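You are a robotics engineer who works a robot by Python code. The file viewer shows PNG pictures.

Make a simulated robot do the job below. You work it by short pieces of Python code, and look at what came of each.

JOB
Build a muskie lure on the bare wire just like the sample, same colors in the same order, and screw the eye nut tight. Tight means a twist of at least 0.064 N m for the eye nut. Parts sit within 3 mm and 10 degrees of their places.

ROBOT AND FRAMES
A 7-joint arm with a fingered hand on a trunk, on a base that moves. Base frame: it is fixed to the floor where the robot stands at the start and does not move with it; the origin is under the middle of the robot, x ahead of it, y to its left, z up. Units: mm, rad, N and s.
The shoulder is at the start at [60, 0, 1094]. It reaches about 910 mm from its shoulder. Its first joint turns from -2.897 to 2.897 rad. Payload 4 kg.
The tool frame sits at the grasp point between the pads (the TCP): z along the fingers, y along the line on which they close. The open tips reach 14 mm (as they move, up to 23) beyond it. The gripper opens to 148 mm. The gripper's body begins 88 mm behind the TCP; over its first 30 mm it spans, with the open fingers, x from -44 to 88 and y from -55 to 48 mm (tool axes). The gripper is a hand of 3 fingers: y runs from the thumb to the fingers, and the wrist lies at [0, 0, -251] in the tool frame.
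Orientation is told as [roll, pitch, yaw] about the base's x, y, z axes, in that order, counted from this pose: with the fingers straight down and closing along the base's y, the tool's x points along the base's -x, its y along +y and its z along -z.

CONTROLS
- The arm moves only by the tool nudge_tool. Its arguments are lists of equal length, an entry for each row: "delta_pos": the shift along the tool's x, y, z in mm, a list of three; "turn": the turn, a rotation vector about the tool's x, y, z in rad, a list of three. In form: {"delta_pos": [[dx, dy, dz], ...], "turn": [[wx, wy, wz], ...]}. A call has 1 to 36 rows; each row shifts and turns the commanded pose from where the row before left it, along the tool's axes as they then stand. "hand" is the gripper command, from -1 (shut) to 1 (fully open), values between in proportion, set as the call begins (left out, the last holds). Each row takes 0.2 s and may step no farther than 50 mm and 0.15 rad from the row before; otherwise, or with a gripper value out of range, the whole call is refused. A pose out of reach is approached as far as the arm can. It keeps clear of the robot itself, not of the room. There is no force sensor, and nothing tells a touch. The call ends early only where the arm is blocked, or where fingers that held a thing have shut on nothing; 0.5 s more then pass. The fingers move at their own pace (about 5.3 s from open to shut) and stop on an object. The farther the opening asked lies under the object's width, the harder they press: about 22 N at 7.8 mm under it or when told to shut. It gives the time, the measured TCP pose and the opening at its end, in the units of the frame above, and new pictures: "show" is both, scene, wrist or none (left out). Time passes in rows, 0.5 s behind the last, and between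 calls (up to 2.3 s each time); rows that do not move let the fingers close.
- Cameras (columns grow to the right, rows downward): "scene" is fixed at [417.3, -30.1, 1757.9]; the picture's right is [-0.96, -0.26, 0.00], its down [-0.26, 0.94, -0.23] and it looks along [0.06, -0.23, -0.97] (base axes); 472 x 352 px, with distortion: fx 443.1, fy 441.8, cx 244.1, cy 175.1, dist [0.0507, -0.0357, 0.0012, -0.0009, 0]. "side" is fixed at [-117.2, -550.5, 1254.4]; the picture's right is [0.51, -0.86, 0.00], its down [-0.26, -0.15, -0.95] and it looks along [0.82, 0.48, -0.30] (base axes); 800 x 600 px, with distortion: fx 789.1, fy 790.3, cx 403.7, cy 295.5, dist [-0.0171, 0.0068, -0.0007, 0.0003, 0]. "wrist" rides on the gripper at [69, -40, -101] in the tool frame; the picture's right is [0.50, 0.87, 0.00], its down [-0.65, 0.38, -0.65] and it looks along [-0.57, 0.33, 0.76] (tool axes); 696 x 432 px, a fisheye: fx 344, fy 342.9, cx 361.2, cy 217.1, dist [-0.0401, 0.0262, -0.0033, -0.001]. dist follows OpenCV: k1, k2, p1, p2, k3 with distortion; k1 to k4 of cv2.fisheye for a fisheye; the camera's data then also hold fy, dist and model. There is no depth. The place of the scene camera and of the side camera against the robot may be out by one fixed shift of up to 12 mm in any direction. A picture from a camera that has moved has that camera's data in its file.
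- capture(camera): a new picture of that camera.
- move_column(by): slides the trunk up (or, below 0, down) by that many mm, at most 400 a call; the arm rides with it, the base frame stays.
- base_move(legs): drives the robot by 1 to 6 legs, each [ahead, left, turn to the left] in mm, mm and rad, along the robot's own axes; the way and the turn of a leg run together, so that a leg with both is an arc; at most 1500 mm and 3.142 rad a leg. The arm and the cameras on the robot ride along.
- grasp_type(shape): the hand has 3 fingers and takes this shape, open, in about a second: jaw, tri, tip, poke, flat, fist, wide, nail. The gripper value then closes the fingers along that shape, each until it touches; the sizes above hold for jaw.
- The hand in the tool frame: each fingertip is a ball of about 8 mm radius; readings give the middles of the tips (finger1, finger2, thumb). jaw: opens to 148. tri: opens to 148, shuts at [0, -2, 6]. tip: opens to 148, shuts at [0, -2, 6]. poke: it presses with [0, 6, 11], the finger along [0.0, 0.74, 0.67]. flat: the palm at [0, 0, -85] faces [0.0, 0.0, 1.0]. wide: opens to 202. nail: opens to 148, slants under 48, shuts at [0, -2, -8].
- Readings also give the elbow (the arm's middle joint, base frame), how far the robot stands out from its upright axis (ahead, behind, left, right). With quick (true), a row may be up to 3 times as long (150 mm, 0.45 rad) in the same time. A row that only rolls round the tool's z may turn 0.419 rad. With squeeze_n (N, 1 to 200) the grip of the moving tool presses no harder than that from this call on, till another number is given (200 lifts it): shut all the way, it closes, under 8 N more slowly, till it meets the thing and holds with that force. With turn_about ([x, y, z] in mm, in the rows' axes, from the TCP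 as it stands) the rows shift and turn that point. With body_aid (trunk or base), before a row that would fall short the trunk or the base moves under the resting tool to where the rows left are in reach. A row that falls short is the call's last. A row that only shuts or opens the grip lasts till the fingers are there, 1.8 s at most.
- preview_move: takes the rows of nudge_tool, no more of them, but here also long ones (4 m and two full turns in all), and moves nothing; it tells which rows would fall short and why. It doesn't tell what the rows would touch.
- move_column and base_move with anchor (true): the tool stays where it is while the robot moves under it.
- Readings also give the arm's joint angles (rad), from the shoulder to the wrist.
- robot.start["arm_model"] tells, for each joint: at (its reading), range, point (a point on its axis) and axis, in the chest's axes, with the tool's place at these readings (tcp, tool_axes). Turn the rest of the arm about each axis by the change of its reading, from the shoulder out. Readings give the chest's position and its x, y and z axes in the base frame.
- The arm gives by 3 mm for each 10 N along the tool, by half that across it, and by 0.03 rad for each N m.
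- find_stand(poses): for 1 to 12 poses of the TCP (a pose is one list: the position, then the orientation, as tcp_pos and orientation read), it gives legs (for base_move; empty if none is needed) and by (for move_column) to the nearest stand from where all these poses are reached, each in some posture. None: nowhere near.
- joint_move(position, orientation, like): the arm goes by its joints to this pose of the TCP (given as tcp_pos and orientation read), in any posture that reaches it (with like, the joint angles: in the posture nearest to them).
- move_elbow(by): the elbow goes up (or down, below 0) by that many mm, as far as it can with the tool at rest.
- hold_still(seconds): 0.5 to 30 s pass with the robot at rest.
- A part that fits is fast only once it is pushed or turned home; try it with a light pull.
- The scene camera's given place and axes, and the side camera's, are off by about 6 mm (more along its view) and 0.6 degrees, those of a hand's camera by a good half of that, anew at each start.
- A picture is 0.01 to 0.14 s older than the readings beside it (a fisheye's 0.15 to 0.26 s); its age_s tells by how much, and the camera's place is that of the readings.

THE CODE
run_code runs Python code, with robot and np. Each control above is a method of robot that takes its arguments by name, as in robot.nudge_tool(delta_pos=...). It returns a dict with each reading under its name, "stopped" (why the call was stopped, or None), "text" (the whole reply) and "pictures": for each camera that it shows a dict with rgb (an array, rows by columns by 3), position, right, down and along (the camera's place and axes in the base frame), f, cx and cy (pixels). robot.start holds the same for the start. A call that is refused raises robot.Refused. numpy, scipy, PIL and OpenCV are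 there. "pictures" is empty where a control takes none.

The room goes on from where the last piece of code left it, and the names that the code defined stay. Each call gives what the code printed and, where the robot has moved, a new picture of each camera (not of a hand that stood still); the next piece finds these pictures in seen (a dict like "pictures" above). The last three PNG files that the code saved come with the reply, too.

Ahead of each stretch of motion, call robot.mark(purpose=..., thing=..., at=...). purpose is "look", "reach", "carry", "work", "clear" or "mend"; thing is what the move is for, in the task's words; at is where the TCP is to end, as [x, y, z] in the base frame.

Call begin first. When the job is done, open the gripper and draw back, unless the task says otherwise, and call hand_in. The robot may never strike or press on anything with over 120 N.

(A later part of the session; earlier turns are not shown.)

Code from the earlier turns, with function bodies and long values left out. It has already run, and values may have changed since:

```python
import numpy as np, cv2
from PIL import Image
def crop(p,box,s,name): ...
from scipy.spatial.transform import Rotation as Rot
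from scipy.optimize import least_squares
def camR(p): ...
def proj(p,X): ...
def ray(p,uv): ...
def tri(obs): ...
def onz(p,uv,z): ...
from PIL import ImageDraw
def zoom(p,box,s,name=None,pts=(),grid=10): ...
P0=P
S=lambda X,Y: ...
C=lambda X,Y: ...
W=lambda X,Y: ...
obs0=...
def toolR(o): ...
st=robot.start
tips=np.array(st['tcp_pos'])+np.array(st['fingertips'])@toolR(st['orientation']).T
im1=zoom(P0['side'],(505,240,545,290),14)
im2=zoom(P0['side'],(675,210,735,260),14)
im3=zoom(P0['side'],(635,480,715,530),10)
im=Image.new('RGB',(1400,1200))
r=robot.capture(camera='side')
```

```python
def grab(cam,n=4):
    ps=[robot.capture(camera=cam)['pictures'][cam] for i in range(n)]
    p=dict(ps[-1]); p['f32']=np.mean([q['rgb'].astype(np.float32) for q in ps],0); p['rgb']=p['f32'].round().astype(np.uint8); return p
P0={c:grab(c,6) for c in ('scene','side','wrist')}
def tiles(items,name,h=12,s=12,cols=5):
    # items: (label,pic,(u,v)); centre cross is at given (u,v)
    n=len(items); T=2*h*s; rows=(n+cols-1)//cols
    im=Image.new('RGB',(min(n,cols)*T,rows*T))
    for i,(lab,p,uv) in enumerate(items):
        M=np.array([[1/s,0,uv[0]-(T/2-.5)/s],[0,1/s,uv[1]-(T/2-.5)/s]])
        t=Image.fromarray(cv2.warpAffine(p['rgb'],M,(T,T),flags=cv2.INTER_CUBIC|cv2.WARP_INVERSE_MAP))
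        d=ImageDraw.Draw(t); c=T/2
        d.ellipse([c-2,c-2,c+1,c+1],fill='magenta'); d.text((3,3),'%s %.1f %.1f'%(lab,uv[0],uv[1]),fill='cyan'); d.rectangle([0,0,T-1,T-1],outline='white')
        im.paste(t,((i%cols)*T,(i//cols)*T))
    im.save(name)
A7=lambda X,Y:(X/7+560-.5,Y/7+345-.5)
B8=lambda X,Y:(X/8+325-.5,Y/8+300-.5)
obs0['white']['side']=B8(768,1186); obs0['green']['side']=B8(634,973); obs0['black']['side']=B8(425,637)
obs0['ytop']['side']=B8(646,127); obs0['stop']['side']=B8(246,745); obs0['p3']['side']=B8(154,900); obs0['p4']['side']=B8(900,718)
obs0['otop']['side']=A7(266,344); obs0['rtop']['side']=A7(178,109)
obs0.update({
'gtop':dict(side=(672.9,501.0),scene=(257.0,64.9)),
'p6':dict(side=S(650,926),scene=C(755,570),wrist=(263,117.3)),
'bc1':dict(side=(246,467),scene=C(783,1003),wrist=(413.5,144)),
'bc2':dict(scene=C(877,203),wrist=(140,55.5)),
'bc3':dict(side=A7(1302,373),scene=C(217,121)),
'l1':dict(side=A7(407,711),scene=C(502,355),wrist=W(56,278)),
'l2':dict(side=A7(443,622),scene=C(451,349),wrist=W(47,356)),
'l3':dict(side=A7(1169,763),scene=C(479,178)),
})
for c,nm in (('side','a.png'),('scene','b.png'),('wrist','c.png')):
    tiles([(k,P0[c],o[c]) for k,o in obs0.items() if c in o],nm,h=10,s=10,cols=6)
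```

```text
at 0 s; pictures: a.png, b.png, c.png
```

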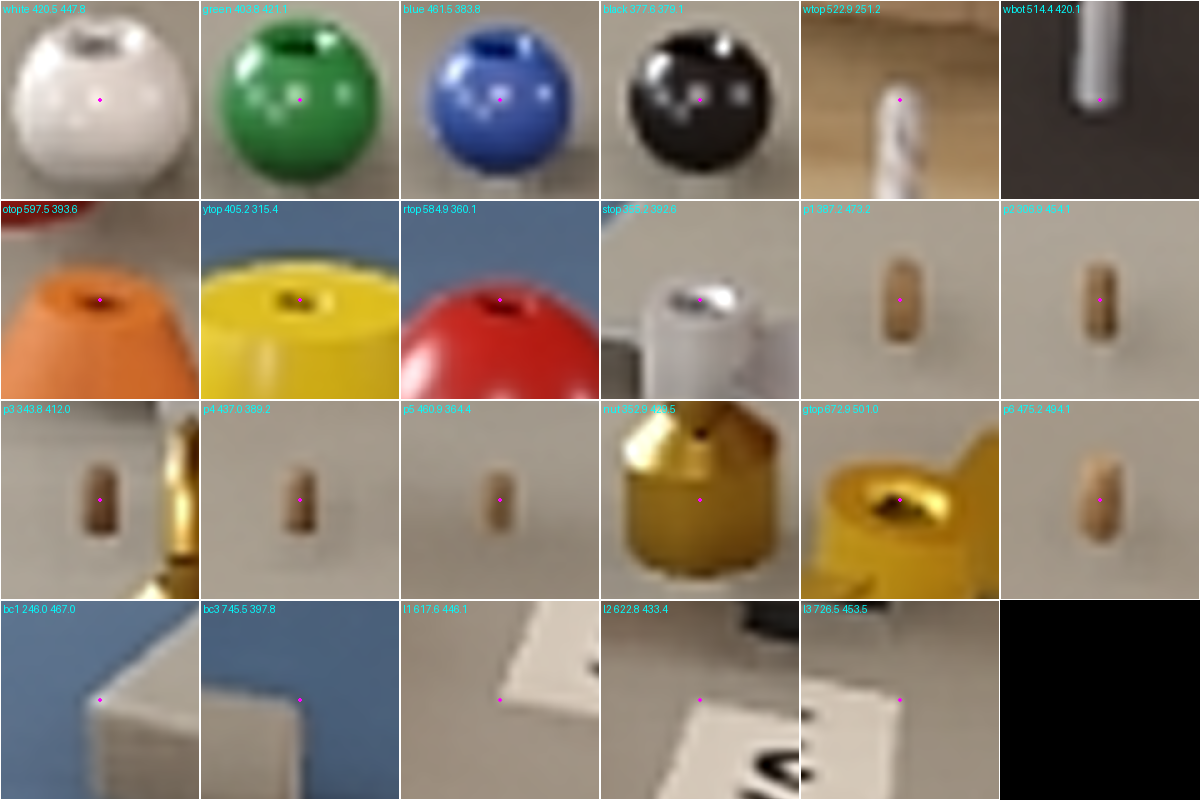

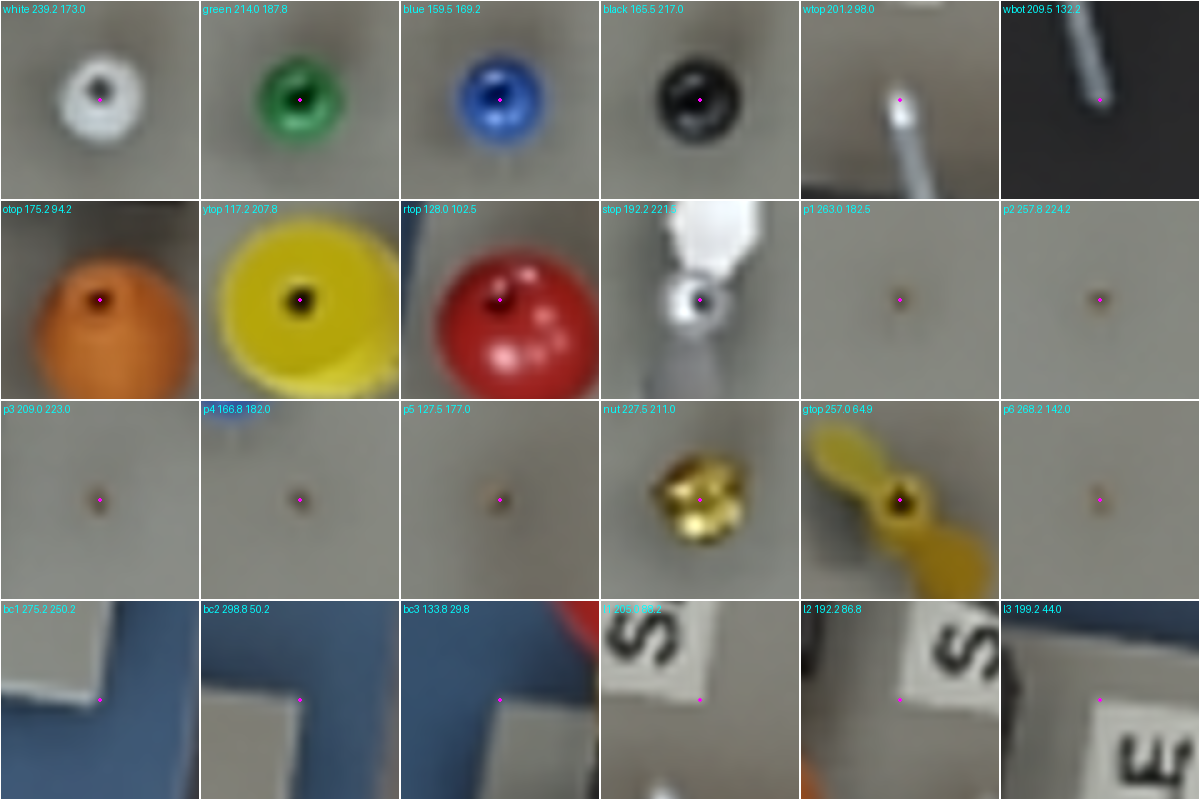

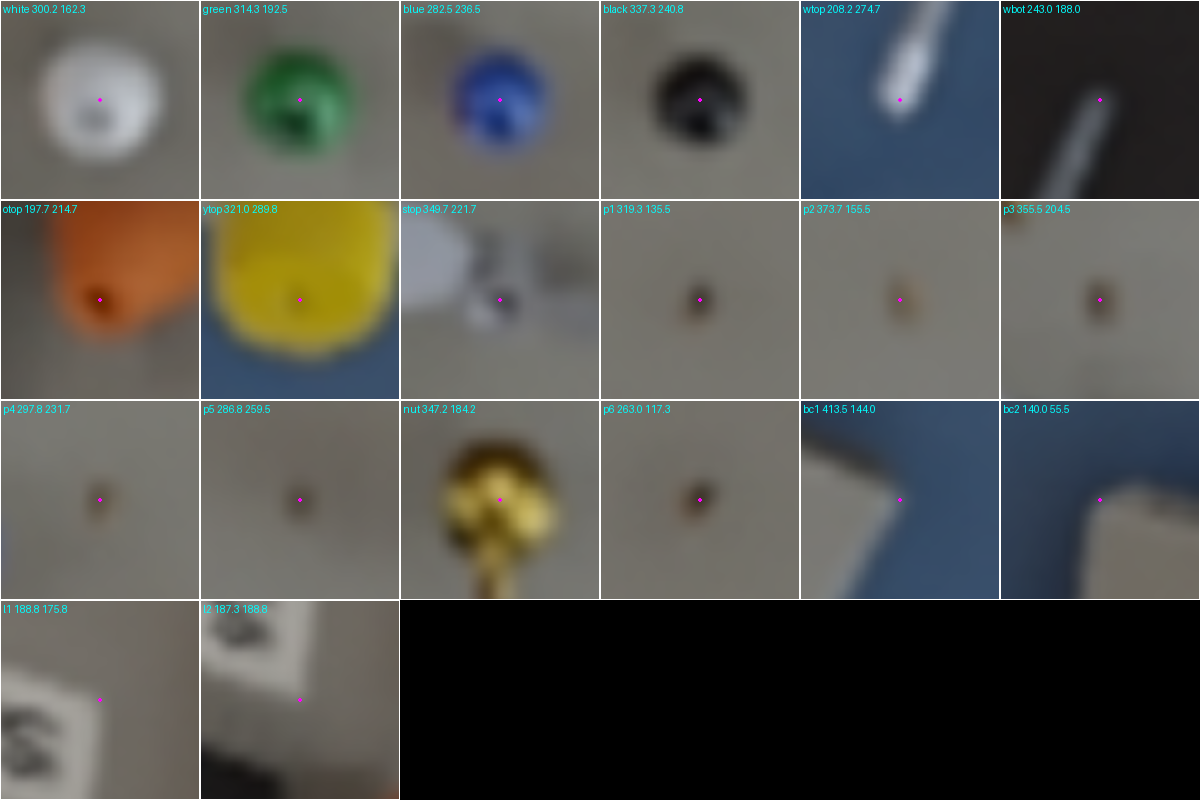

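```python
obs0['wbot']['side']=(514.0,420.3); obs0['gtop']['side']=(672.8,501.3); obs0['bc1']=dict(side=(245,467.3),scene=(274.8,251),wrist=(413.6,143.6))
obs0['l2']['side']=(622.3,433.6); obs0['l3']['scene']=(198.8,44.1); obs0['l1']['scene']=(205.3,88.3); obs0['l2']['wrist']=(187.7,188.4); obs0['bc2']['wrist']=(139.3,55.5)
VIEWS={'scene':dict(cam='scene',p=P0['scene'],obs={}),'side':dict(cam='side',p=P0['side'],obs={}),'w0':dict(cam='wrist',p=P0['wrist'],obs={})}
for k,o in obs0.items():
    for c,uv in o.items(): VIEWS['w0' if c=='wrist' else c]['obs'][k]=(np.array(uv,float),0.6 if k in('nut','bc1','bc2','bc3') else 0.3)
KNOWN=[] # (view, X, uv, sigma)
for v,uvs,sg in (('side',[(154.5,142),(304.5,121.5),(401.5,143.5)],2.5),('scene',[(442,189.5),(328,162),None],1.5)):
    for X,uv in zip(tips,uvs):
        if uv: KNOWN.append((v,X,np.array(uv),sg))
def corr(p,d):
    q=dict(p); R=camR(p); q['position']=np.array(p['position'])+R.T@d[:3]
    R2=Rot.from_rotvec(d[3:6]).as_matrix().T@R; q['right'],q['down'],q['along']=R2; return q
PTS={k:tri([(P0[c],uv) for c,uv in o.items()])[0] for k,o in obs0.items()}
CAL={c:np.zeros(6) for c in('scene','side','wrist')}; VD={}
SAMEZ=[(['p1','p2','p3','p4','p5','p6'],.2),(['white','green','blue','black'],.15),(['bc1','bc2','bc3','l1','l2','l3'],.4),(['stop','gtop'],.15)]
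def BA(verbose=True):
    global PTS
    names=list(PTS); wv=[v for v in VIEWS if VIEWS[v]['cam']=='wrist']
    x0=np.concatenate([CAL['scene'],CAL['side'],CAL['wrist']]+[VD.get(v,np.zeros(6)) for v in wv]+[PTS[n] for n in names])
    def un(x):
        cal=dict(scene=x[:6],side=x[6:12],wrist=x[12:18]); vd={v:x[18+6*i:24+6*i] for i,v in enumerate(wv)}
        return cal,vd,dict(zip(names,x[18+6*len(wv):].reshape(-1,3)))
    def f(x,rep=False):
        cal,vd,pts=un(x); r=[]; pc={}
        for v,V in VIEWS.items():
            p=corr(V['p'],cal[V['cam']]+(vd[v] if v in vd else 0)); pc[v]=p
            ks=list(V['obs']); 
            if not ks: continue
            e=proj(p,[pts[k] for k in ks])-np.array([V['obs'][k][0] for k in ks]); sg=np.array([V['obs'][k][1] for k in ks])
            r.append((e/sg[:,None]).ravel())
            if rep: print(v,'rms %.2f'%np.sqrt((e**2).mean()),[(k,ee.round(1).tolist()) for k,ee,s in zip(ks,e,sg) if np.abs(ee).max()>2.2*s])
        for v,X,uv,sg in KNOWN:
            e=proj(pc[v],X)[0]-uv; r.append(e/sg)
            if rep>1: print('known',v,e.round(1))
        for c in('scene','side'): r.append(cal[c]/np.array([7,7,9,.008,.008,.008]))
        r.append(cal['wrist']/np.array([2,2,3,.005,.005,.005]))
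        for v in wv: r.append(vd[v]/VIEWS[v].get('sig',np.array([.6,.6,.6,.0012,.0012,.0012])))
        for g,s in SAMEZ:
            z=np.array([pts[k][2] for k in g if k in pts]); r.append((z-z.mean())/s)
        r.append((pts['wtop'][:2]-pts['wbot'][:2])/.3)
        return np.concatenate(r)
    s=least_squares(f,x0,x_scale='jac',loss='soft_l1',f_scale=2.5)
    cal,vd,pts=un(s.x); CAL.update(cal); VD.update(vd); PTS=pts
    cov=np.linalg.pinv(s.jac.T@s.jac); sd=un(np.sqrt(np.diag(cov)))
    if verbose:
        f(s.x,verbose)
        for c in cal: print(c,cal[c][:3].round(1),cal[c][3:].round(4),'sd',sd[0][c][:3].round(1))
        for v in vd: print(v,vd[v][:3].round(2),vd[v][3:].round(4))
        for n in names: print(n,pts[n].round(1),sd[2][n].round(1))
BA(2)
def cal(p,cam): return corr(p,CAL[cam])
```

```text
scene rms 0.18 []
side rms 0.14 []
w0 rms 0.14 []
known side [ 0.7 -0.3]
known side [0.6 0.9]
known side [-0.9 -0.9]
known scene [-0.1  0.3]
known scene [ 0.8 -0.1]
scene [-2.2  7.4 18.2] [-0.0122  0.      0.0073] sd [2.7 2.  4.8]
side [0.9 0.2 5.4] [-0.0042 -0.0012 -0.0078] sd [2.1 1.4 4.1]
wrist [ 0.   0.2 -4.7] [0.0034 0.0024 0.0018] sd [1.2 1.3 1.6]
w0 [ 0.    0.02 -0.16] [0.0002 0.0001 0.0001]
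white [ 481.1 -218.3  878.6] [2.3 1.4 2.9]
green [ 521.1 -176.   878.6] [2.6 1.6 2.9]
blue [ 636.3 -184.7  878.5] [3.6 1.9 2.9]
black [596.6 -96.  878.6] [3.3 2.1 2.9]
wtop [ 559.3 -281.4 1065.8] [2.8 1.6 1.5]
wbot [ 559.3 -281.5  890.8] [2.8 1.6 2.8]
otop [ 646.9 -338.9  899.2] [3.7 2.  2.8]
ytop [675.8 -85.9 931.3] [3.9 2.3 2.6]
rtop [ 733.3 -297.   897.8] [4.4 2.2 2.8]
stop [ 543.2 -100.7  883.5] [2.8 1.9 2.9]
p1 [ 429.9 -212.4  874.8] [2.  1.3 2.9]
p2 [ 419.7 -128.5  874.8] [2.  1.6 2.9]
p3 [ 512.3 -106.8  874.8] [2.6 1.8 2.9]
p4 [ 615.5 -164.1  874.7] [3.4 1.8 2.9]
p5 [ 694.3 -154.6  874.8] [4.  2.1 2.9]
nut [ 483.4 -138.2  875.5] [2.5 1.7 3. ]
gtop [ 504.3 -450.9  883.5] [2.7 2.3 2.9]
p6 [ 440.6 -296.5  874.7] [2.1 1.4 2.9]
bc1 [375.1 -88.9 871.1] [1.8 1.8 3. ]
bc2 [ 427.7 -513.2  871.2] [2.4 2.8 3. ]
bc3 [ 783.5 -469.5  871.2] [5. 3. 3.]
l1 [ 597.7 -377.6  871.3] [3.3 2.  3. ]
l2 [ 625.3 -374.1  871.5] [3.5 2.1 3. ]
l3 [ 638.7 -473.2  871. ] [3.8 2.7 3. ]
at 0 s; pictures: none, as the robot has not moved
```

```python
sc=cal(P0['scene'],'scene'); sd_=cal(P0['side'],'side')
ws=[onz(sc,C(*q),890.8) for q in [(439,428),(631,451),(606,636),(407,610)]]
ss=[onz(sc,C(*q),890.8) for q in [(257,138),(446,157),(417,326),(225,302)]]
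print(np.round(ws,1)); print(np.round(ss,1), np.mean(ss,0))
print([onz(sd_,A7(*q),890.8).round(1) for q in [(470,460),(1188,590),(1212,320),(570,217),(97,460)]])
# cone profile from side view
def prof(p,axis_xy,uvs):
    for uv in uvs:
        o,d=ray(p,uv); t=((np.array(axis_xy)-o[:2])@d[:2])/(d[:2]@d[:2]); X=o+t*d
        print('  r %.1f z %.1f'%(np.cross(d[:2]/np.linalg.norm(d[:2]),X[:2]-axis_xy),X[2]-PTS['l1'][2]))
print('cone'); prof(sd_,PTS['otop'][:2],[A7(*q) for q in [(219,341),(314,347),(150,460),(365,467),(146,510),(362,522),(180,400),(342,410)]])
print('red'); prof(sd_,PTS['rtop'][:2],[A7(*q) for q in [(76,250),(272,262),(77,200),(276,205),(95,150),(260,155),(130,110),(228,115)]])
print('yellow'); prof(sd_,PTS['ytop'][:2],[B8(*q) for q in [(552,127),(744,127),(536,200),(756,200),(540,270),(752,270),(552,340),(738,340),(602,497),(688,497)]])
print('nut'); prof(sd_,PTS['nut'][:2],[B8(*q) for q in [(167,1075),(290,1075),(165,997),(290,997),(205,955),(250,955),(226,833)]])
print(robot.find_stand(poses=[[647,-339,885,0,0,-2.88],[559,-281,1100,0,0,-2.1],[733,-297,885,0,0,-2.1],[676,-86,920,0,0,-2.1],[504,-451,890,0,0,-2.1],[481,-218,885,0,0,-2.1]])['text'])
```

```text
[[ 614.  -323.7  890.8]
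 [ 516.6 -336.7  890.8]
 [ 503.3 -239.6  890.8]
 [ 602.2 -227.2  890.8]]
[[ 751.8 -454.8  890.8]
 [ 653.  -470.1  890.8]
 [ 640.6 -374.4  890.8]
 [ 739.6 -361.6  890.8]] [ 696.26031509 -415.22590766  890.8       ]
[array([ 641.4, -372.3,  890.8]), array([ 653.2, -470.9,  890.8]), array([ 751.2, -458.5,  890.8]), array([ 738.8, -361.5,  890.8]), array([ 612.7, -325.1,  890.8])]
cone
  r 6.8 z 27.6
  r -7.1 z 28.4
  r 15.5 z 6.7
  r -16.2 z 9.8
  r 15.4 z -1.7
  r -16.6 z 0.7
  r 11.8 z 17.2
  r -12.1 z 18.7
red
  r 15.0 z -0.9
  r -17.3 z 0.6
  r 15.5 z 8.2
  r -17.1 z 11.0
  r 13.2 z 17.6
  r -13.8 z 19.6
  r 8.0 z 25.4
  r -8.0 z 26.2
yellow
  r 14.5 z 59.9
  r -15.0 z 60.1
  r 16.9 z 48.0
  r -17.0 z 48.3
  r 16.2 z 36.5
  r -16.5 z 36.8
  r 14.4 z 24.9
  r -14.5 z 25.1
  r 6.5 z -1.4
  r -7.0 z -1.3
nut
  r 7.8 z -0.6
  r -7.8 z -1.0
  r 7.9 z 10.4
  r -8.0 z 10.0
  r 2.7 z 16.2
  r -3.0 z 16.0
  r -0.2 z 33.1
legs: [[75.0, -150.0, 0.0]]
by: 0.0
at 0 s; pictures: scene, wrist, side
```

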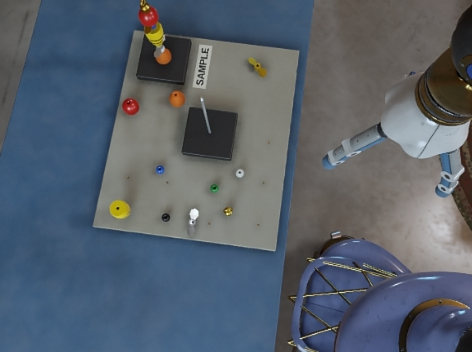

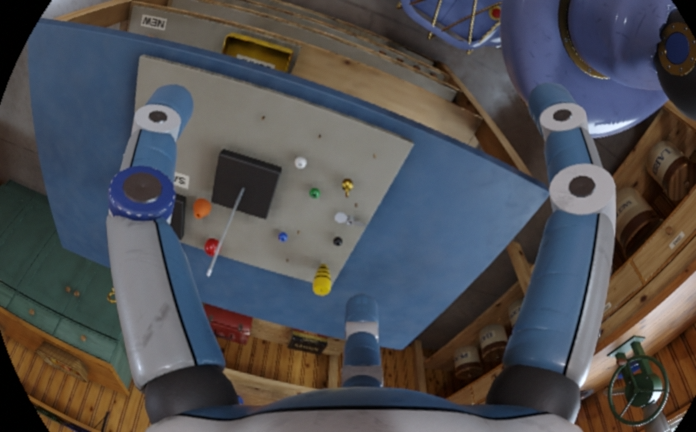

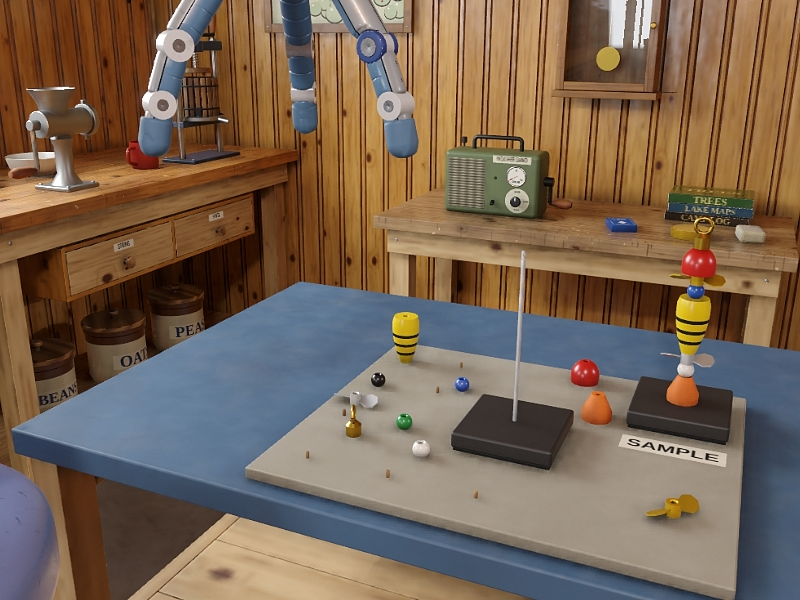

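```python
w0=cal(P0['wrist'],'wrist')
print('table corner',tri([(sd_,(13,430)),(w0,(548,192))]))
print('table edge',onz(sc,(313,0),863),onz(sc,(275,351),863))
for z in (100,200,300,400,500): print(z,'base front',onz(sc,(291,330),z).round(),onz(sc,(305,268),z).round(),onz(sc,(335,236),z).round(), 'wrist', onz(w0,(430,30),z).round(),onz(w0,(470,48),z).round())
zoom(P0['wrist'],(100,0,580,220),3,'a.png',grid=20)
zoom(P0['scene'],(260,200,472,352),6,'b.png')
zoom(P0['side'],(0,400,400,600),3,'c.png',grid=20)
```

```text
table corner (array([322.55195656, 187.74304143, 856.57137495]), [0.9472823856970192, 0.9472823856970329])
table edge [ 425.97517594 -644.05269451  863.        ] [330.6055929   88.11453838 863.        ]
100 base front [216. 107. 100.] [ 216. -111.  100.] [ 136. -251.  100.] wrist [250.  28. 100.] [220. 186. 100.]
200 base front [229.  99. 200.] [ 229. -106.  200.] [ 153. -238.  200.] wrist [246.   3. 200.] [220. 148. 200.]
300 base front [241.  91. 300.] [ 241. -101.  300.] [ 171. -224.  300.] wrist [243. -22. 300.] [219. 110. 300.]
400 base front [253.  83. 400.] [253. -96. 400.] [ 188. -210.  400.] wrist [240. -47. 400.] [218.  72. 400.]
500 base front [266.  75. 500.] [266. -90. 500.] [ 205. -196.  500.] wrist [237. -72. 500.] [217.  34. 500.]
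at 0 s; pictures: a.png, b.png, c.png
```

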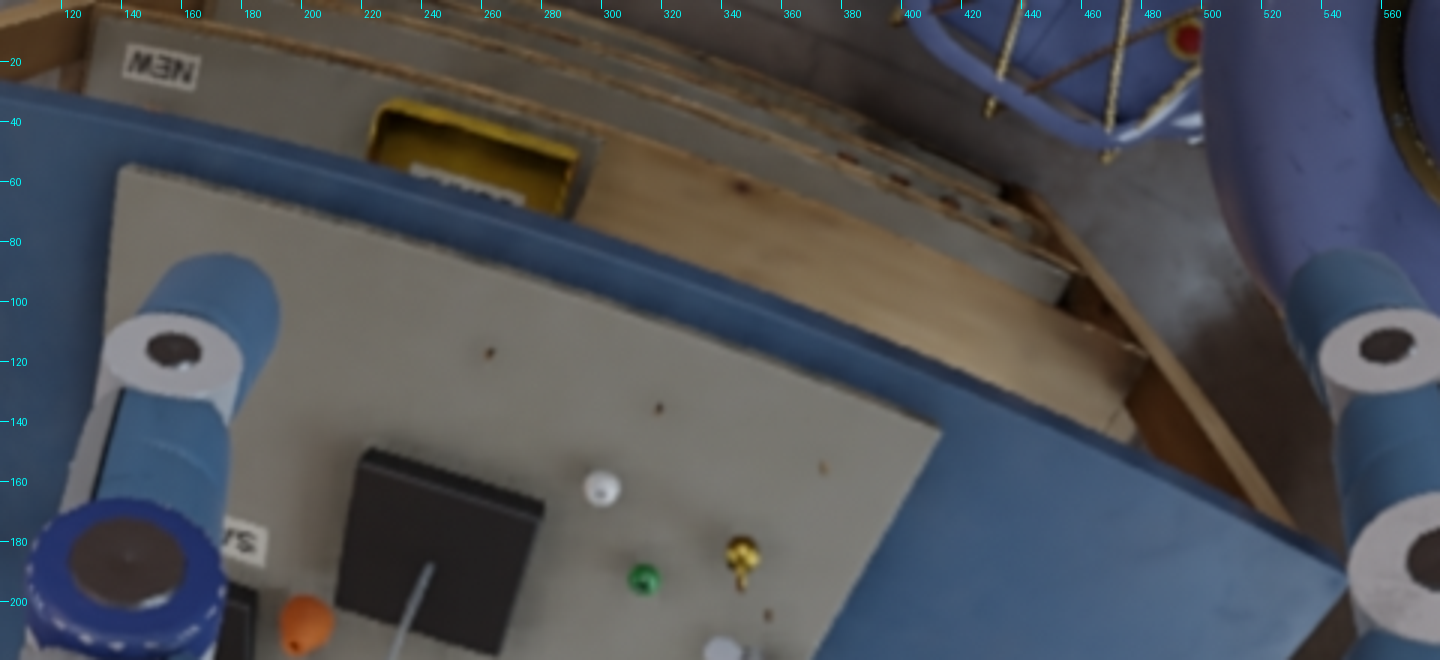

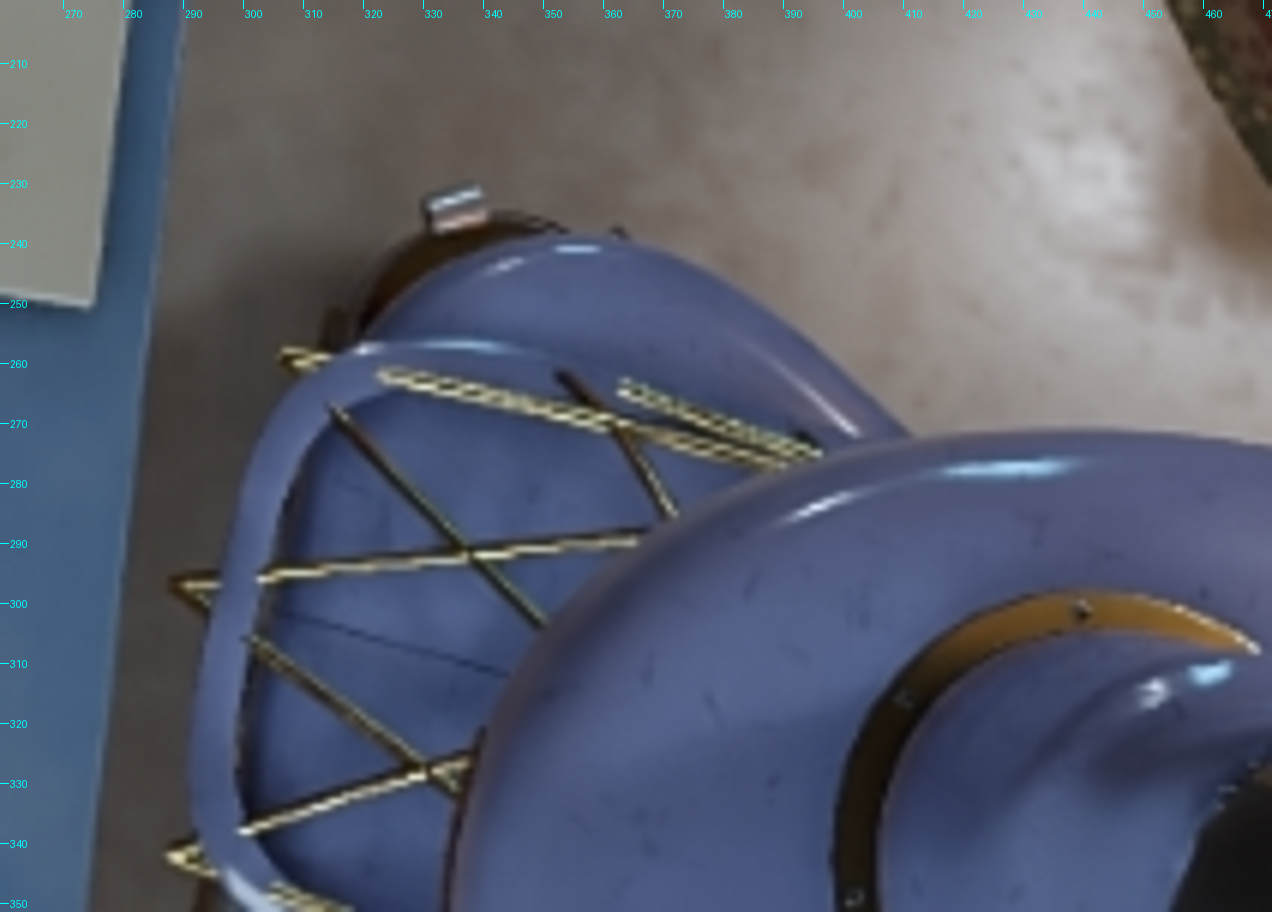

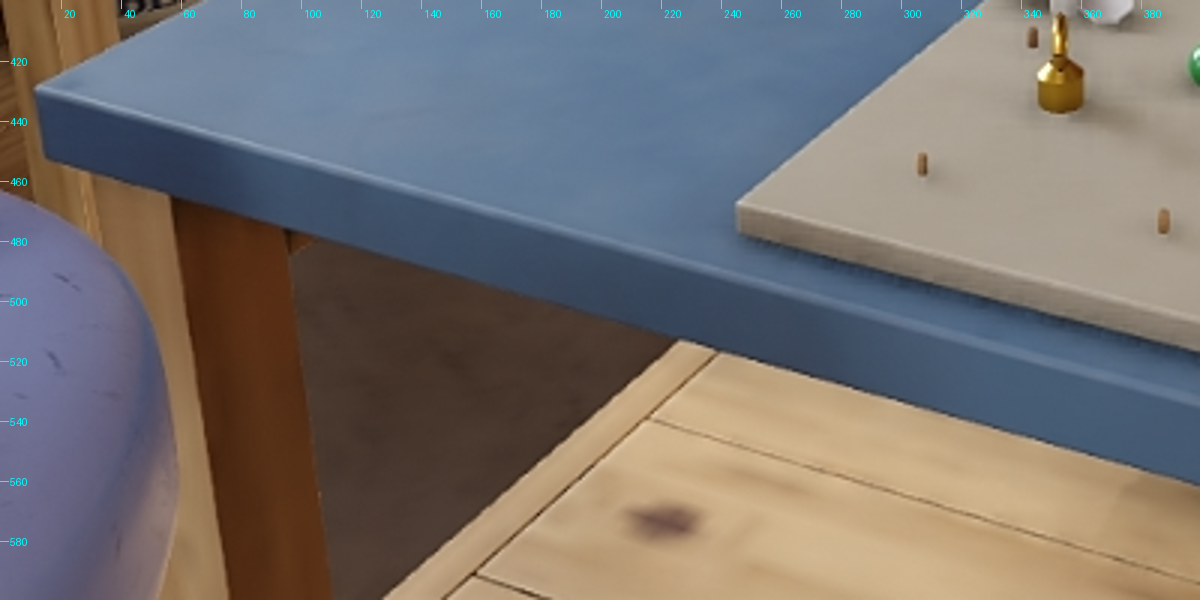

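```python
robot.mark(purpose='reach',thing='orange cone',at=[349,-412,1202])
r=robot.base_move(legs=[[68,-180,0]])
print(r['text']); LOG=[('base',r)]
```

```text
clock: 1.8
tcp_pos: [349.8, -407.8, 1202.9]
orientation: [0.0, 0.0, 0.001]
opening: 147.8
shape: jaw
fingertips: [[70.8, 40.8, 6.2], [-71.3, 41.2, 6.8], [-0.3, -81.8, 5.7]]
joint angles: [-0.492, -0.302, -1.019, 1.744, -0.255, 1.56, -2.073]
elbow: [70.8, -240.6, 1421.2]
trunk travel left (down, up): [-529.0, 61.0]
robot x, y, heading: [69.3, -173.7, 0.0]
stands out: [365.0, 343.0, 311.0, 322.0]
chest position: [67.7, -178.4, 1093.9]
chest axes: [[1.0, 0.0001, -0.0001], [-0.0001, 1.0, 0.0006], [0.0001, -0.0006, 1.0]]
at 2 s; pictures: scene, wrist, side
```

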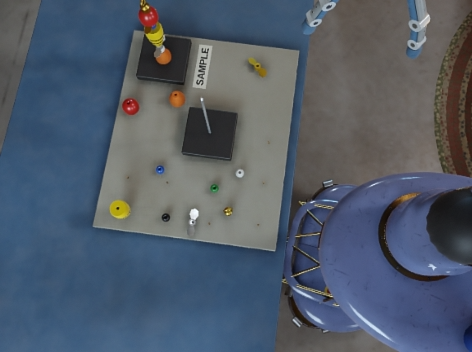

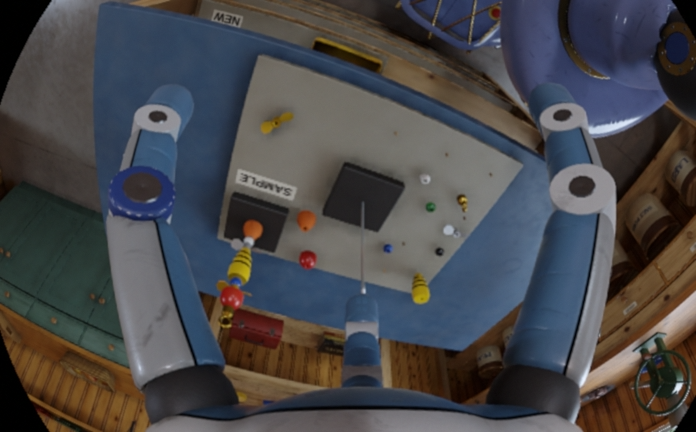

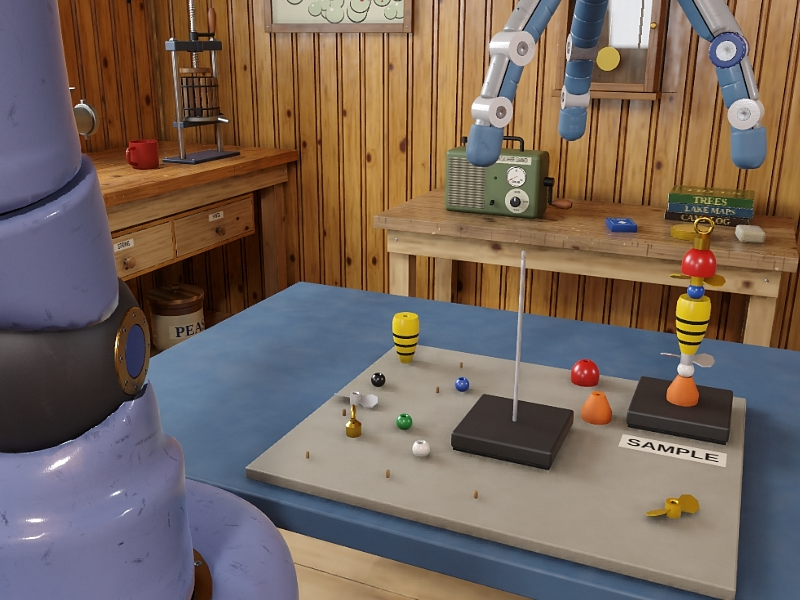

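```python
from scipy.ndimage import map_coordinates, gaussian_filter
def samp(p,uv):
    im=p.get('f32',p['rgb'].astype(np.float32)); uv=np.asarray(uv); sh=uv.shape[:-1]; u=uv.reshape(-1,2)
    return np.stack([map_coordinates(im[...,c],[u[:,1],u[:,0]],order=1,mode='nearest') for c in range(3)],-1).reshape(sh+(3,))
def bead_fit(p,X,R=7.85,srch=4):
    # shift of the predicted outline that gives the strongest colour edge
    o=p['position']; d=X-o; L=np.linalg.norm(d); d=d/L; a=np.cross(d,[0,0,1.]); a/=np.linalg.norm(a); b=np.cross(d,a)
    t=np.linspace(0,2*np.pi,48,endpoint=False); c=proj(p,X)[0]
    E=proj(p,X+R*(np.outer(np.cos(t),a)+np.outer(np.sin(t),b)))-c; n=E/np.linalg.norm(E,axis=1)[:,None]
    def sc(D):
        q=c+E[None]+D[:,None]; return np.sqrt(np.linalg.norm(samp(p,q+n*.9)-samp(p,q-n*.9),axis=-1)).mean(1)
    best=np.zeros(2)
    for rng,stp in((srch,.5),(.6,.05)):
        g=np.arange(-rng,rng+1e-6,stp); D=best+np.stack(np.meshgrid(g,g),-1).reshape(-1,2); s=sc(D); best=D[s.argmax()]
    return c+best
def peg_fit(p,X,srch=4):
    c=proj(p,X)[0]; g=np.arange(-srch-4,srch+4.01,.25); U=c+np.stack(np.meshgrid(g,g),-1); I=samp(p,U)[...,2]
    w=np.median(I)-I; w=np.maximum(w-.45*w.max(),0); return (U*w[...,None]).sum((0,1))/w.sum()
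def pre(p,skip=(),name='a.png',h=10,s=10,cols=6,srch=4):
    q=cal(p,'wrist'); out={}
    for k,X in PTS.items():
        if k in skip: continue
        uv=proj(q,X)[0]
        if not(6<uv[0]<690 and 6<uv[1]<426): continue
        if k in('white','green','blue','black'): uv=bead_fit(q,X,srch=srch)
        elif k[0]=='p': uv=peg_fit(q,X,srch=srch)
        out[k]=uv
    tiles([(k,p,uv) for k,uv in out.items()],name,h=h,s=s,cols=cols); return out
w1=grab('wrist'); s1=grab('side'); c1=grab('scene'); print(w1['position'])
o1=pre(w1)
```

```text
[ 281.  -448.7 1302.4]
at 2 s; pictures: a.png
```

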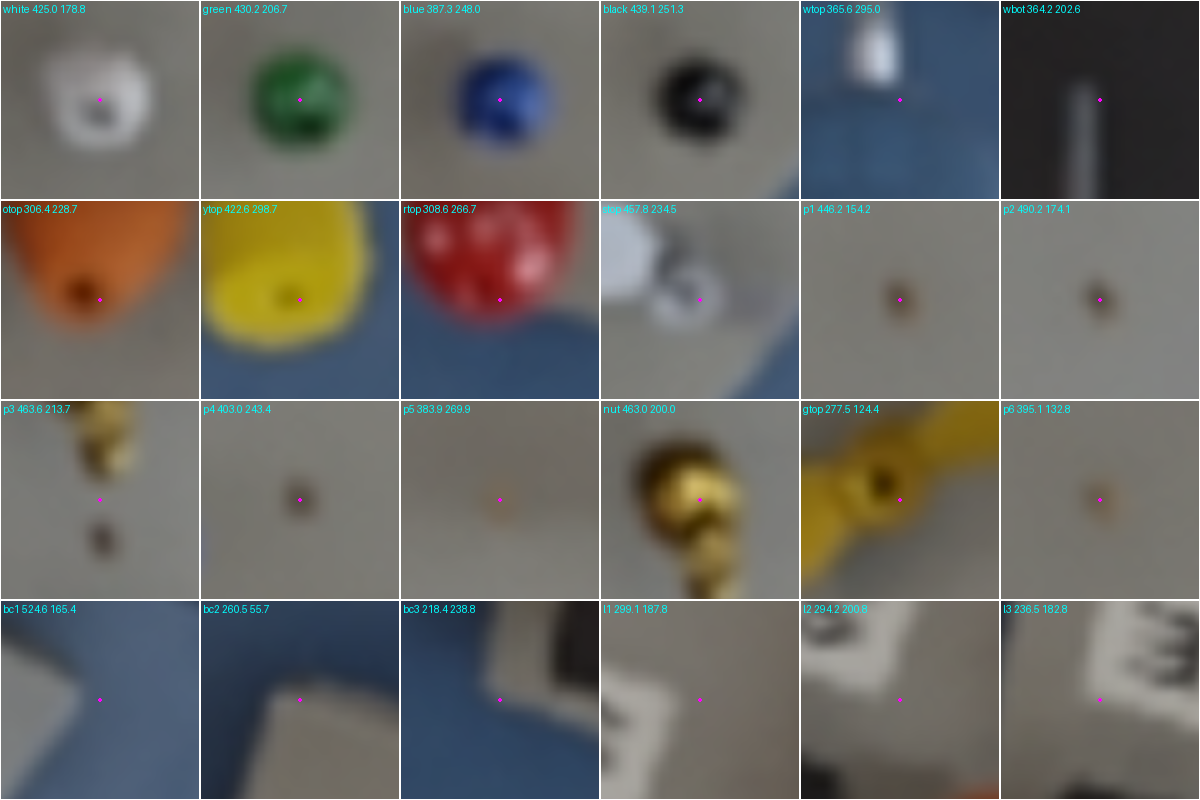

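```python
def addview(name,p,o,off={},drop=(),s=10,sig=None,loose=('nut','bc1','bc2','bc3'),base=0.3):
    ob={}
    for k,uv in o.items():
        if k in drop: continue
        if not(k in off or k in('white','green','blue','black') or k[0]=='p'): continue
        ob[k]=(np.array(uv)+np.array(off.get(k,(0,0)))/s, base*2.2 if k in loose else base)
    VIEWS[name]=dict(cam='wrist',p=p,obs=ob,sig=np.array([1,1,1,.0012,.0012,.0012]) if sig is None else sig)
VIEWS['w0']['sig']=np.array([1,1,1,.0012,.0012,.0012])
addview('w1',w1,o1,off=dict(wbot=(-15,-10),otop=(-16,-7),ytop=(-12,-2),rtop=(-13,-4),stop=(-14,-5),p3=(3,41),nut=(-15,-9),gtop=(-17,-14),bc1=(-15,-8),bc2=(-28,-10),bc3=(-15,-3),l1=(-20,-8),l2=(-14,-5),l3=(-15,-5)),drop=('p5',))
BA()
CMD=dict(p=np.array([350.0,-407.3,1202.1]),R=toolR([0,0,0.0005]))
def Ry(deg): return toolR([0,0,np.radians(deg)])
def hv(mm): return float(np.clip(mm/74-1,-1,1))
def plan(wps,v=35,w=0.14,blend=0):
    # wps: list of (pos, R or None); polyline with eased ends
    ps=[CMD['p']]; Rs=[CMD['R']]
    for p,R in wps: ps.append(np.array(p,float)); Rs.append(Rs[-1] if R is None else R)
    rv=[Rot.from_matrix(Rs[i].T@Rs[i+1]).as_rotvec() for i in range(len(wps))]
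    vs=v if np.iterable(v) else [v]*len(wps)
    T=[max(np.linalg.norm(ps[i+1]-ps[i])/vs[i],np.linalg.norm(rv[i])/w,1e-6) for i in range(len(wps))]
    cum=np.r_[0,np.cumsum(T)]; n=int(np.ceil(cum[-1]))
    if n>=3: wt=np.r_[.5,np.ones(n-1),.5]
    else: wt=np.ones(max(n,1))
    ts=np.cumsum(wt)/wt.sum()*cum[-1]
    dp=[];tu=[]; p0,R0=ps[0],Rs[0]
    for t in ts:
        i=min(np.searchsorted(cum,t-1e-9)-1,len(T)-1); i=max(i,0); a=min((t-cum[i])/T[i],1)
        p=ps[i]+a*(ps[i+1]-ps[i]); R=Rs[i]@Rot.from_rotvec(a*rv[i]).as_matrix()
        dp.append((R0.T@(p-p0)).tolist()); tu.append(Rot.from_matrix(R0.T@R).as_rotvec().tolist()); p0,R0=p,R
    return dp,tu,p0,R0
AM=robot.start['arm_model']
def fk(r):
    q=np.array(r['joint angles'])-AM['at']; p=np.array(AM['tcp'],float); R=np.array(AM['tool_axes']).T
    for i in range(6,-1,-1):
        a=np.array(AM['axis'][i]); M=Rot.from_rotvec(a/np.linalg.norm(a)*q[i]).as_matrix(); c=np.array(AM['point'][i]); p=c+M@(p-c); R=M@R
    Cx=np.array(r['chest axes']).T
    return np.array(r['chest position'])+Cx@p, Cx@R, p
def rep(r):
    print('t',r['clock'],'stopped',r['stopped'],'| cmd',CMD['p'].round(1),'tcp',r['tcp_pos'],r['orientation'],'fk',fk(r)[0].round(1))
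    print('  open',r['opening'],r['fingertips'],'q',r['joint angles'],'elbow',r['elbow'],'chest',r['chest position'])
def go(wps,v=35,w=0.14,hand=None,pad=0,prepad=0,**kw):
    dp,tu,p,R=plan(wps,v,w); dp=[[0,0,0]]*prepad+dp+[[0,0,0]]*pad; tu=[[0,0,0]]*prepad+tu+[[0,0,0]]*pad
    if hand is not None: kw['hand']=hand
    r=robot.nudge_tool(delta_pos=dp,turn=tu,**kw); CMD['p'],CMD['R']=p,R; r['cmd']=(p.copy(),R.copy()); LOG.append(('go',r)); rep(r)
    if r['stopped']: print(r['text'])
    return r
def prev(wps,v=45,w=0.15):
    dp,tu,p,R=plan(wps,v,w*.99); print(len(dp),robot.preview_move(delta_pos=dp,turn=tu)['text'])
prev([((560,-300,1125),Ry(-120)),((647,-339,1100),Ry(-165)),((647,-339,885),None)])
```

```text
scene rms 0.19 []
side rms 0.16 []
w0 rms 0.16 []
w1 rms 0.21 [('white', [-0.8, -0.4])]
scene [-3.6  7.2 14.2] [-0.0123  0.0004  0.0083] sd [2.5 1.9 3.6]
side [1.3 1.5 1.7] [-0.0037 -0.0008 -0.0074] sd [1.9 1.3 3.1]
wrist [ 0.3  1.1 -5.7] [0.0045 0.0026 0.003 ] sd [1.2 1.4 1.5]
w0 [-0.51 -0.3  -0.49] [ 0.0001 -0.0002  0.    ]
w1 [ 0.6   0.59 -0.02] [0.0001 0.0003 0.0001]
white [ 482.4 -218.3  876.4] [1.9 1.4 2.2]
green [ 522.7 -176.   876.4] [2.1 1.5 2.2]
blue [ 638.7 -184.9  876.4] [2.8 1.8 2.2]
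black [598.9 -95.4 876.4] [2.6 1.9 2.2]
wtop [ 561.  -282.1 1064.9] [2.2 1.5 1.3]
wbot [ 561.  -282.2  888.7] [2.2 1.5 2.1]
otop [ 649.1 -340.1  897.1] [2.8 1.8 2.2]
ytop [678.5 -85.3 929.6] [3.  2.1 2. ]
rtop [ 736.2 -297.9  895.8] [3.4 2.  2.2]
stop [ 545.  -100.1  881.5] [2.3 1.8 2.2]
p1 [ 430.9 -212.6  872.4] [1.7 1.3 2.2]
p2 [ 420.7 -128.1  872.5] [1.7 1.5 2.2]
p3 [ 514.1 -106.2  872.5] [2.1 1.7 2.2]
p4 [ 617.9 -164.2  872.4] [2.7 1.7 2.2]
p5 [ 697.1 -154.5  872.5] [3.1 2.  2.2]
nut [ 484.7 -137.9  873.3] [2.1 1.6 2.4]
gtop [ 504.9 -452.8  881.5] [2.2 1.8 2.2]
p6 [ 441.5 -297.5  872.4] [1.8 1.3 2.2]
bc1 [375.8 -88.  868.7] [1.6 1.7 2.3]
bc2 [ 428.4 -516.1  868.9] [2.  2.2 2.3]
bc3 [ 786.8 -471.7  868.9] [3.9 2.5 2.3]
l1 [ 599.6 -379.1  869. ] [2.6 1.8 2.3]
l2 [ 627.5 -375.5  869.2] [2.8 1.8 2.3]
l3 [ 640.9 -475.2  868.7] [2.9 2.2 2.3]
26 every row is in reach
fingertips at the last pose, as now bent (base frame): [[726.0, -360.0, 880.0], [589.0, -397.0, 880.0], [626.0, -260.0, 880.0]]
at 2 s; pictures: scene, wrist, side
```

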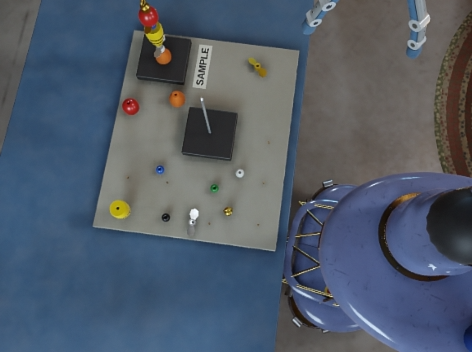

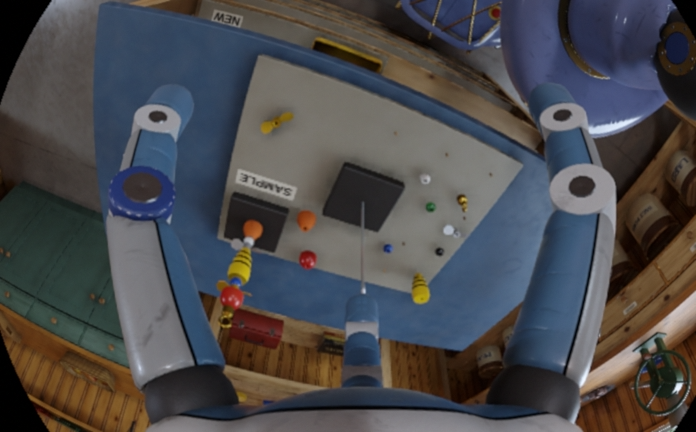

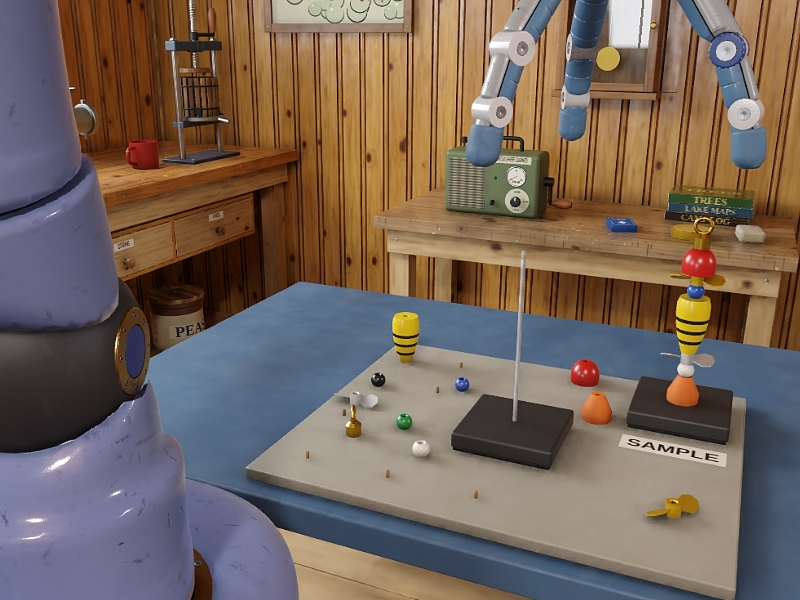

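```python
robot.mark(purpose='reach',thing='orange cone',at=[649,-340,886])
r2=go([((561,-300,1118),Ry(-120))],hand=hv(46))
w2=grab('wrist'); s2=grab('side'); c2=grab('scene')
def camtcp(p,R=None):
    Rc=camR(p); Rt=Rc.T@CAMT; return p['position']-Rt@CAMP, Rt
CAMP=np.array([69.28,-40,-101.]); CAMT=camR(P0['wrist'])@toolR([0,0,0.0005])
print(CAMT); print(camtcp(w2))
o2=pre(w2,srch=6,h=14,s=7)
```

```text
t 5.4 stopped None | cmd [ 561. -300. 1118.] tcp [559.2, -298.1, 1117.3] [-0.004, -0.001, -2.094] fk [ 560.6 -298.8 1117.9]
  open 45.3 [[27.5, 15.4, 5.5], [-26.0, 14.7, 5.8], [-0.5, -30.9, 5.0]] q [-0.471, 0.431, -1.023, 1.525, 0.368, 1.396, -0.054] elbow [282.1, -131.9, 1390.7] chest [67.3, -176.7, 1093.8]
[[ 5.00194247e-01  8.65913126e-01  4.17256890e-04]
 [-6.54402453e-01  3.78330698e-01 -6.54693297e-01]
 [-5.67065380e-01  3.27200767e-01  7.55894512e-01]]
(array([ 558.91740326, -298.8119953 , 1117.75348535]), array([[ 5.00298122e-01,  8.65846049e-01, -3.52262198e-03],
       [ 8.65853199e-01, -5.00294756e-01,  1.84261937e-03],
       [-1.66924601e-04, -3.97193251e-03, -9.99992098e-01]]))
at 5 s; pictures: scene, wrist, side, a.png
```

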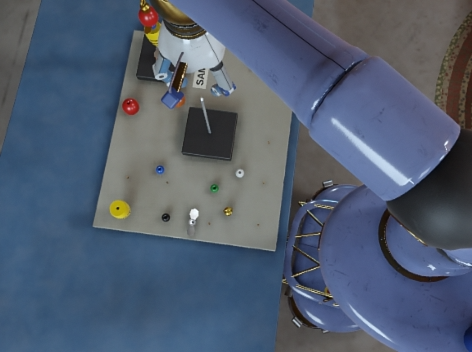

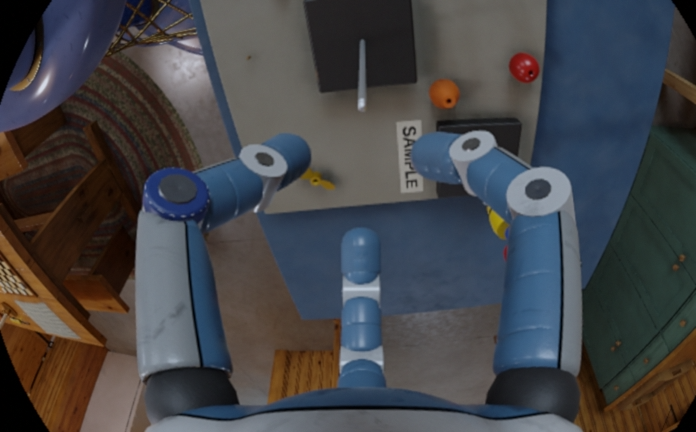

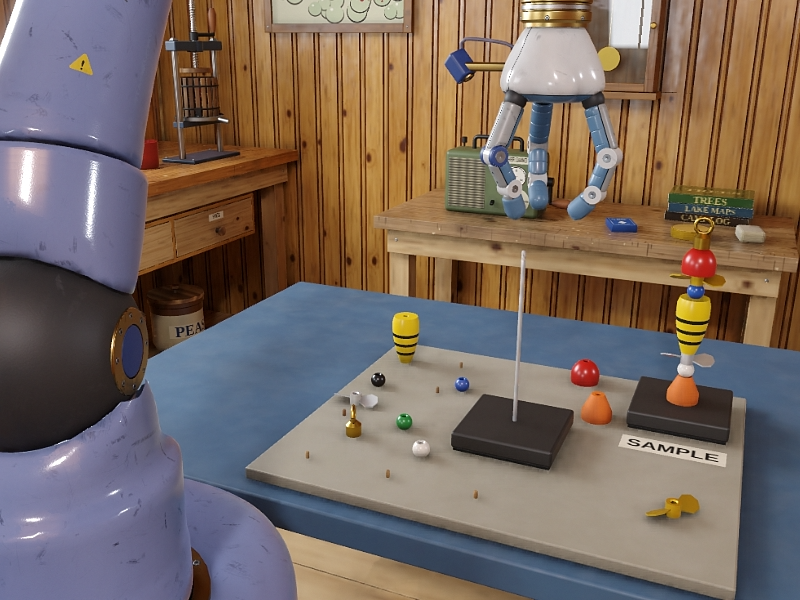

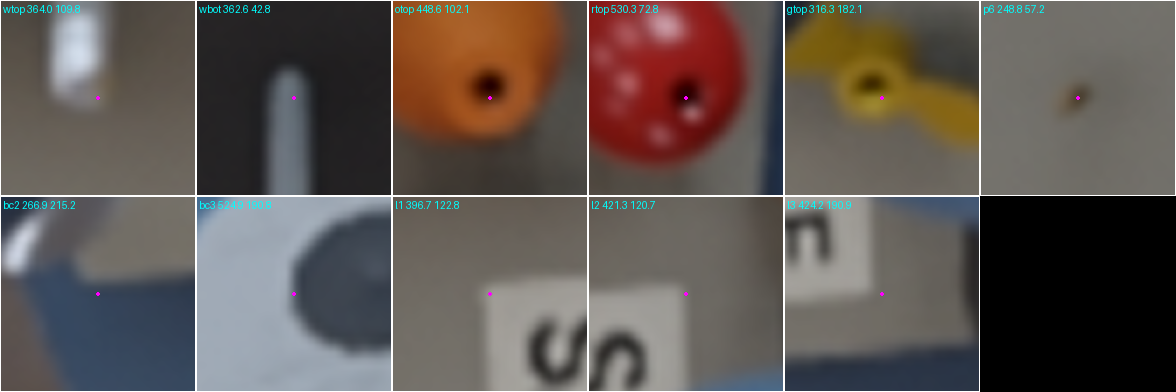

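```python
addview('w2',w2,o2,s=7,off=dict(wtop=(-21,-14),wbot=(-5,-15),otop=(-1,-9),rtop=(0,-3),gtop=(-10,-9),bc2=(-20,-12),l1=(-5,-10),l2=(1,-9),l3=(-8,0)))
BA()
def tipsw(r): return np.array(r['tcp_pos'])+np.array(r['fingertips'])@toolR(r['orientation']).T
zoom(s2,(470,80,635,265),7,'a.png',pts=proj(cal(s2,'side'),tipsw(r2)))
zoom(w2,(130,90,590,340),3,'b.png',pts=proj(cal(w2,'wrist'),tipsw(r2)),grid=20)
```

```text
scene rms 0.22 []
side rms 0.18 []
w0 rms 0.15 []
w1 rms 0.25 [('white', [-0.7, -0.4])]
w2 rms 0.27 []
scene [-2.3  7.4 15.7] [-0.0125 -0.0013  0.0085] sd [2.2 1.8 2.5]
side [0.8 1.1 4.3] [-0.0029 -0.0009 -0.0083] sd [1.8 1.1 2.1]
wrist [ 1.   0.9 -4.5] [0.0023 0.0028 0.0007] sd [0.9 0.9 1.1]
w0 [-0.85 -0.42 -0.7 ] [ 0.0003 -0.0006  0.0008]
w1 [ 0.86  0.7  -0.18] [0.0002 0.0001 0.0013]
w2 [ 0.24 -0.03  0.43] [-0.0004  0.0007 -0.0025]
white [ 482.4 -217.7  877.9] [0.9 0.8 1.6]
green [ 522.5 -175.6  877.9] [1.1 0.9 1.6]
blue [ 638.2 -184.3  877.9] [1.4 1.1 1.6]
black [598.4 -95.2 877.9] [1.4 1.2 1.6]
wtop [ 560.3 -281.3 1065.9] [1.  0.8 1.1]
wbot [ 560.5 -281.3  890.3] [1.  0.8 1.6]
otop [ 648.6 -339.   898.7] [1.3 1.  1.6]
ytop [677.7 -85.1 931.1] [1.6 1.4 1.5]
rtop [ 734.7 -297.2  897.9] [1.7 1.2 1.7]
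stop [ 544.7 -100.   883. ] [1.3 1.1 1.6]
p1 [ 431.1 -212.1  873.8] [0.9 0.8 1.6]
p2 [ 420.8 -127.9  873.9] [1.  1.  1.6]
p3 [ 513.9 -106.   873.9] [1.2 1.1 1.6]
p4 [ 617.5 -163.6  873.8] [1.4 1.1 1.6]
p5 [ 696.6 -153.9  873.9] [1.6 1.3 1.6]
nut [ 484.7 -137.6  874.8] [1.3 1.1 1.8]
gtop [ 504.8 -451.4  883. ] [1.  0.9 1.6]
p6 [ 442.  -296.4  873.6] [0.8 0.7 1.6]
bc1 [376.  -88.3 870.5] [1.1 1.2 1.7]
bc2 [ 428.1 -513.9  870.8] [1.  1.2 1.7]
bc3 [ 785.9 -470.   870.8] [2.1 1.5 1.7]
l1 [ 599.1 -377.8  870.8] [1.2 0.9 1.6]
l2 [ 627.4 -374.2  870.8] [1.3 1.  1.7]
l3 [ 639.9 -473.8  870.8] [1.4 1.2 1.7]
at 5 s; pictures: a.png, b.png
```

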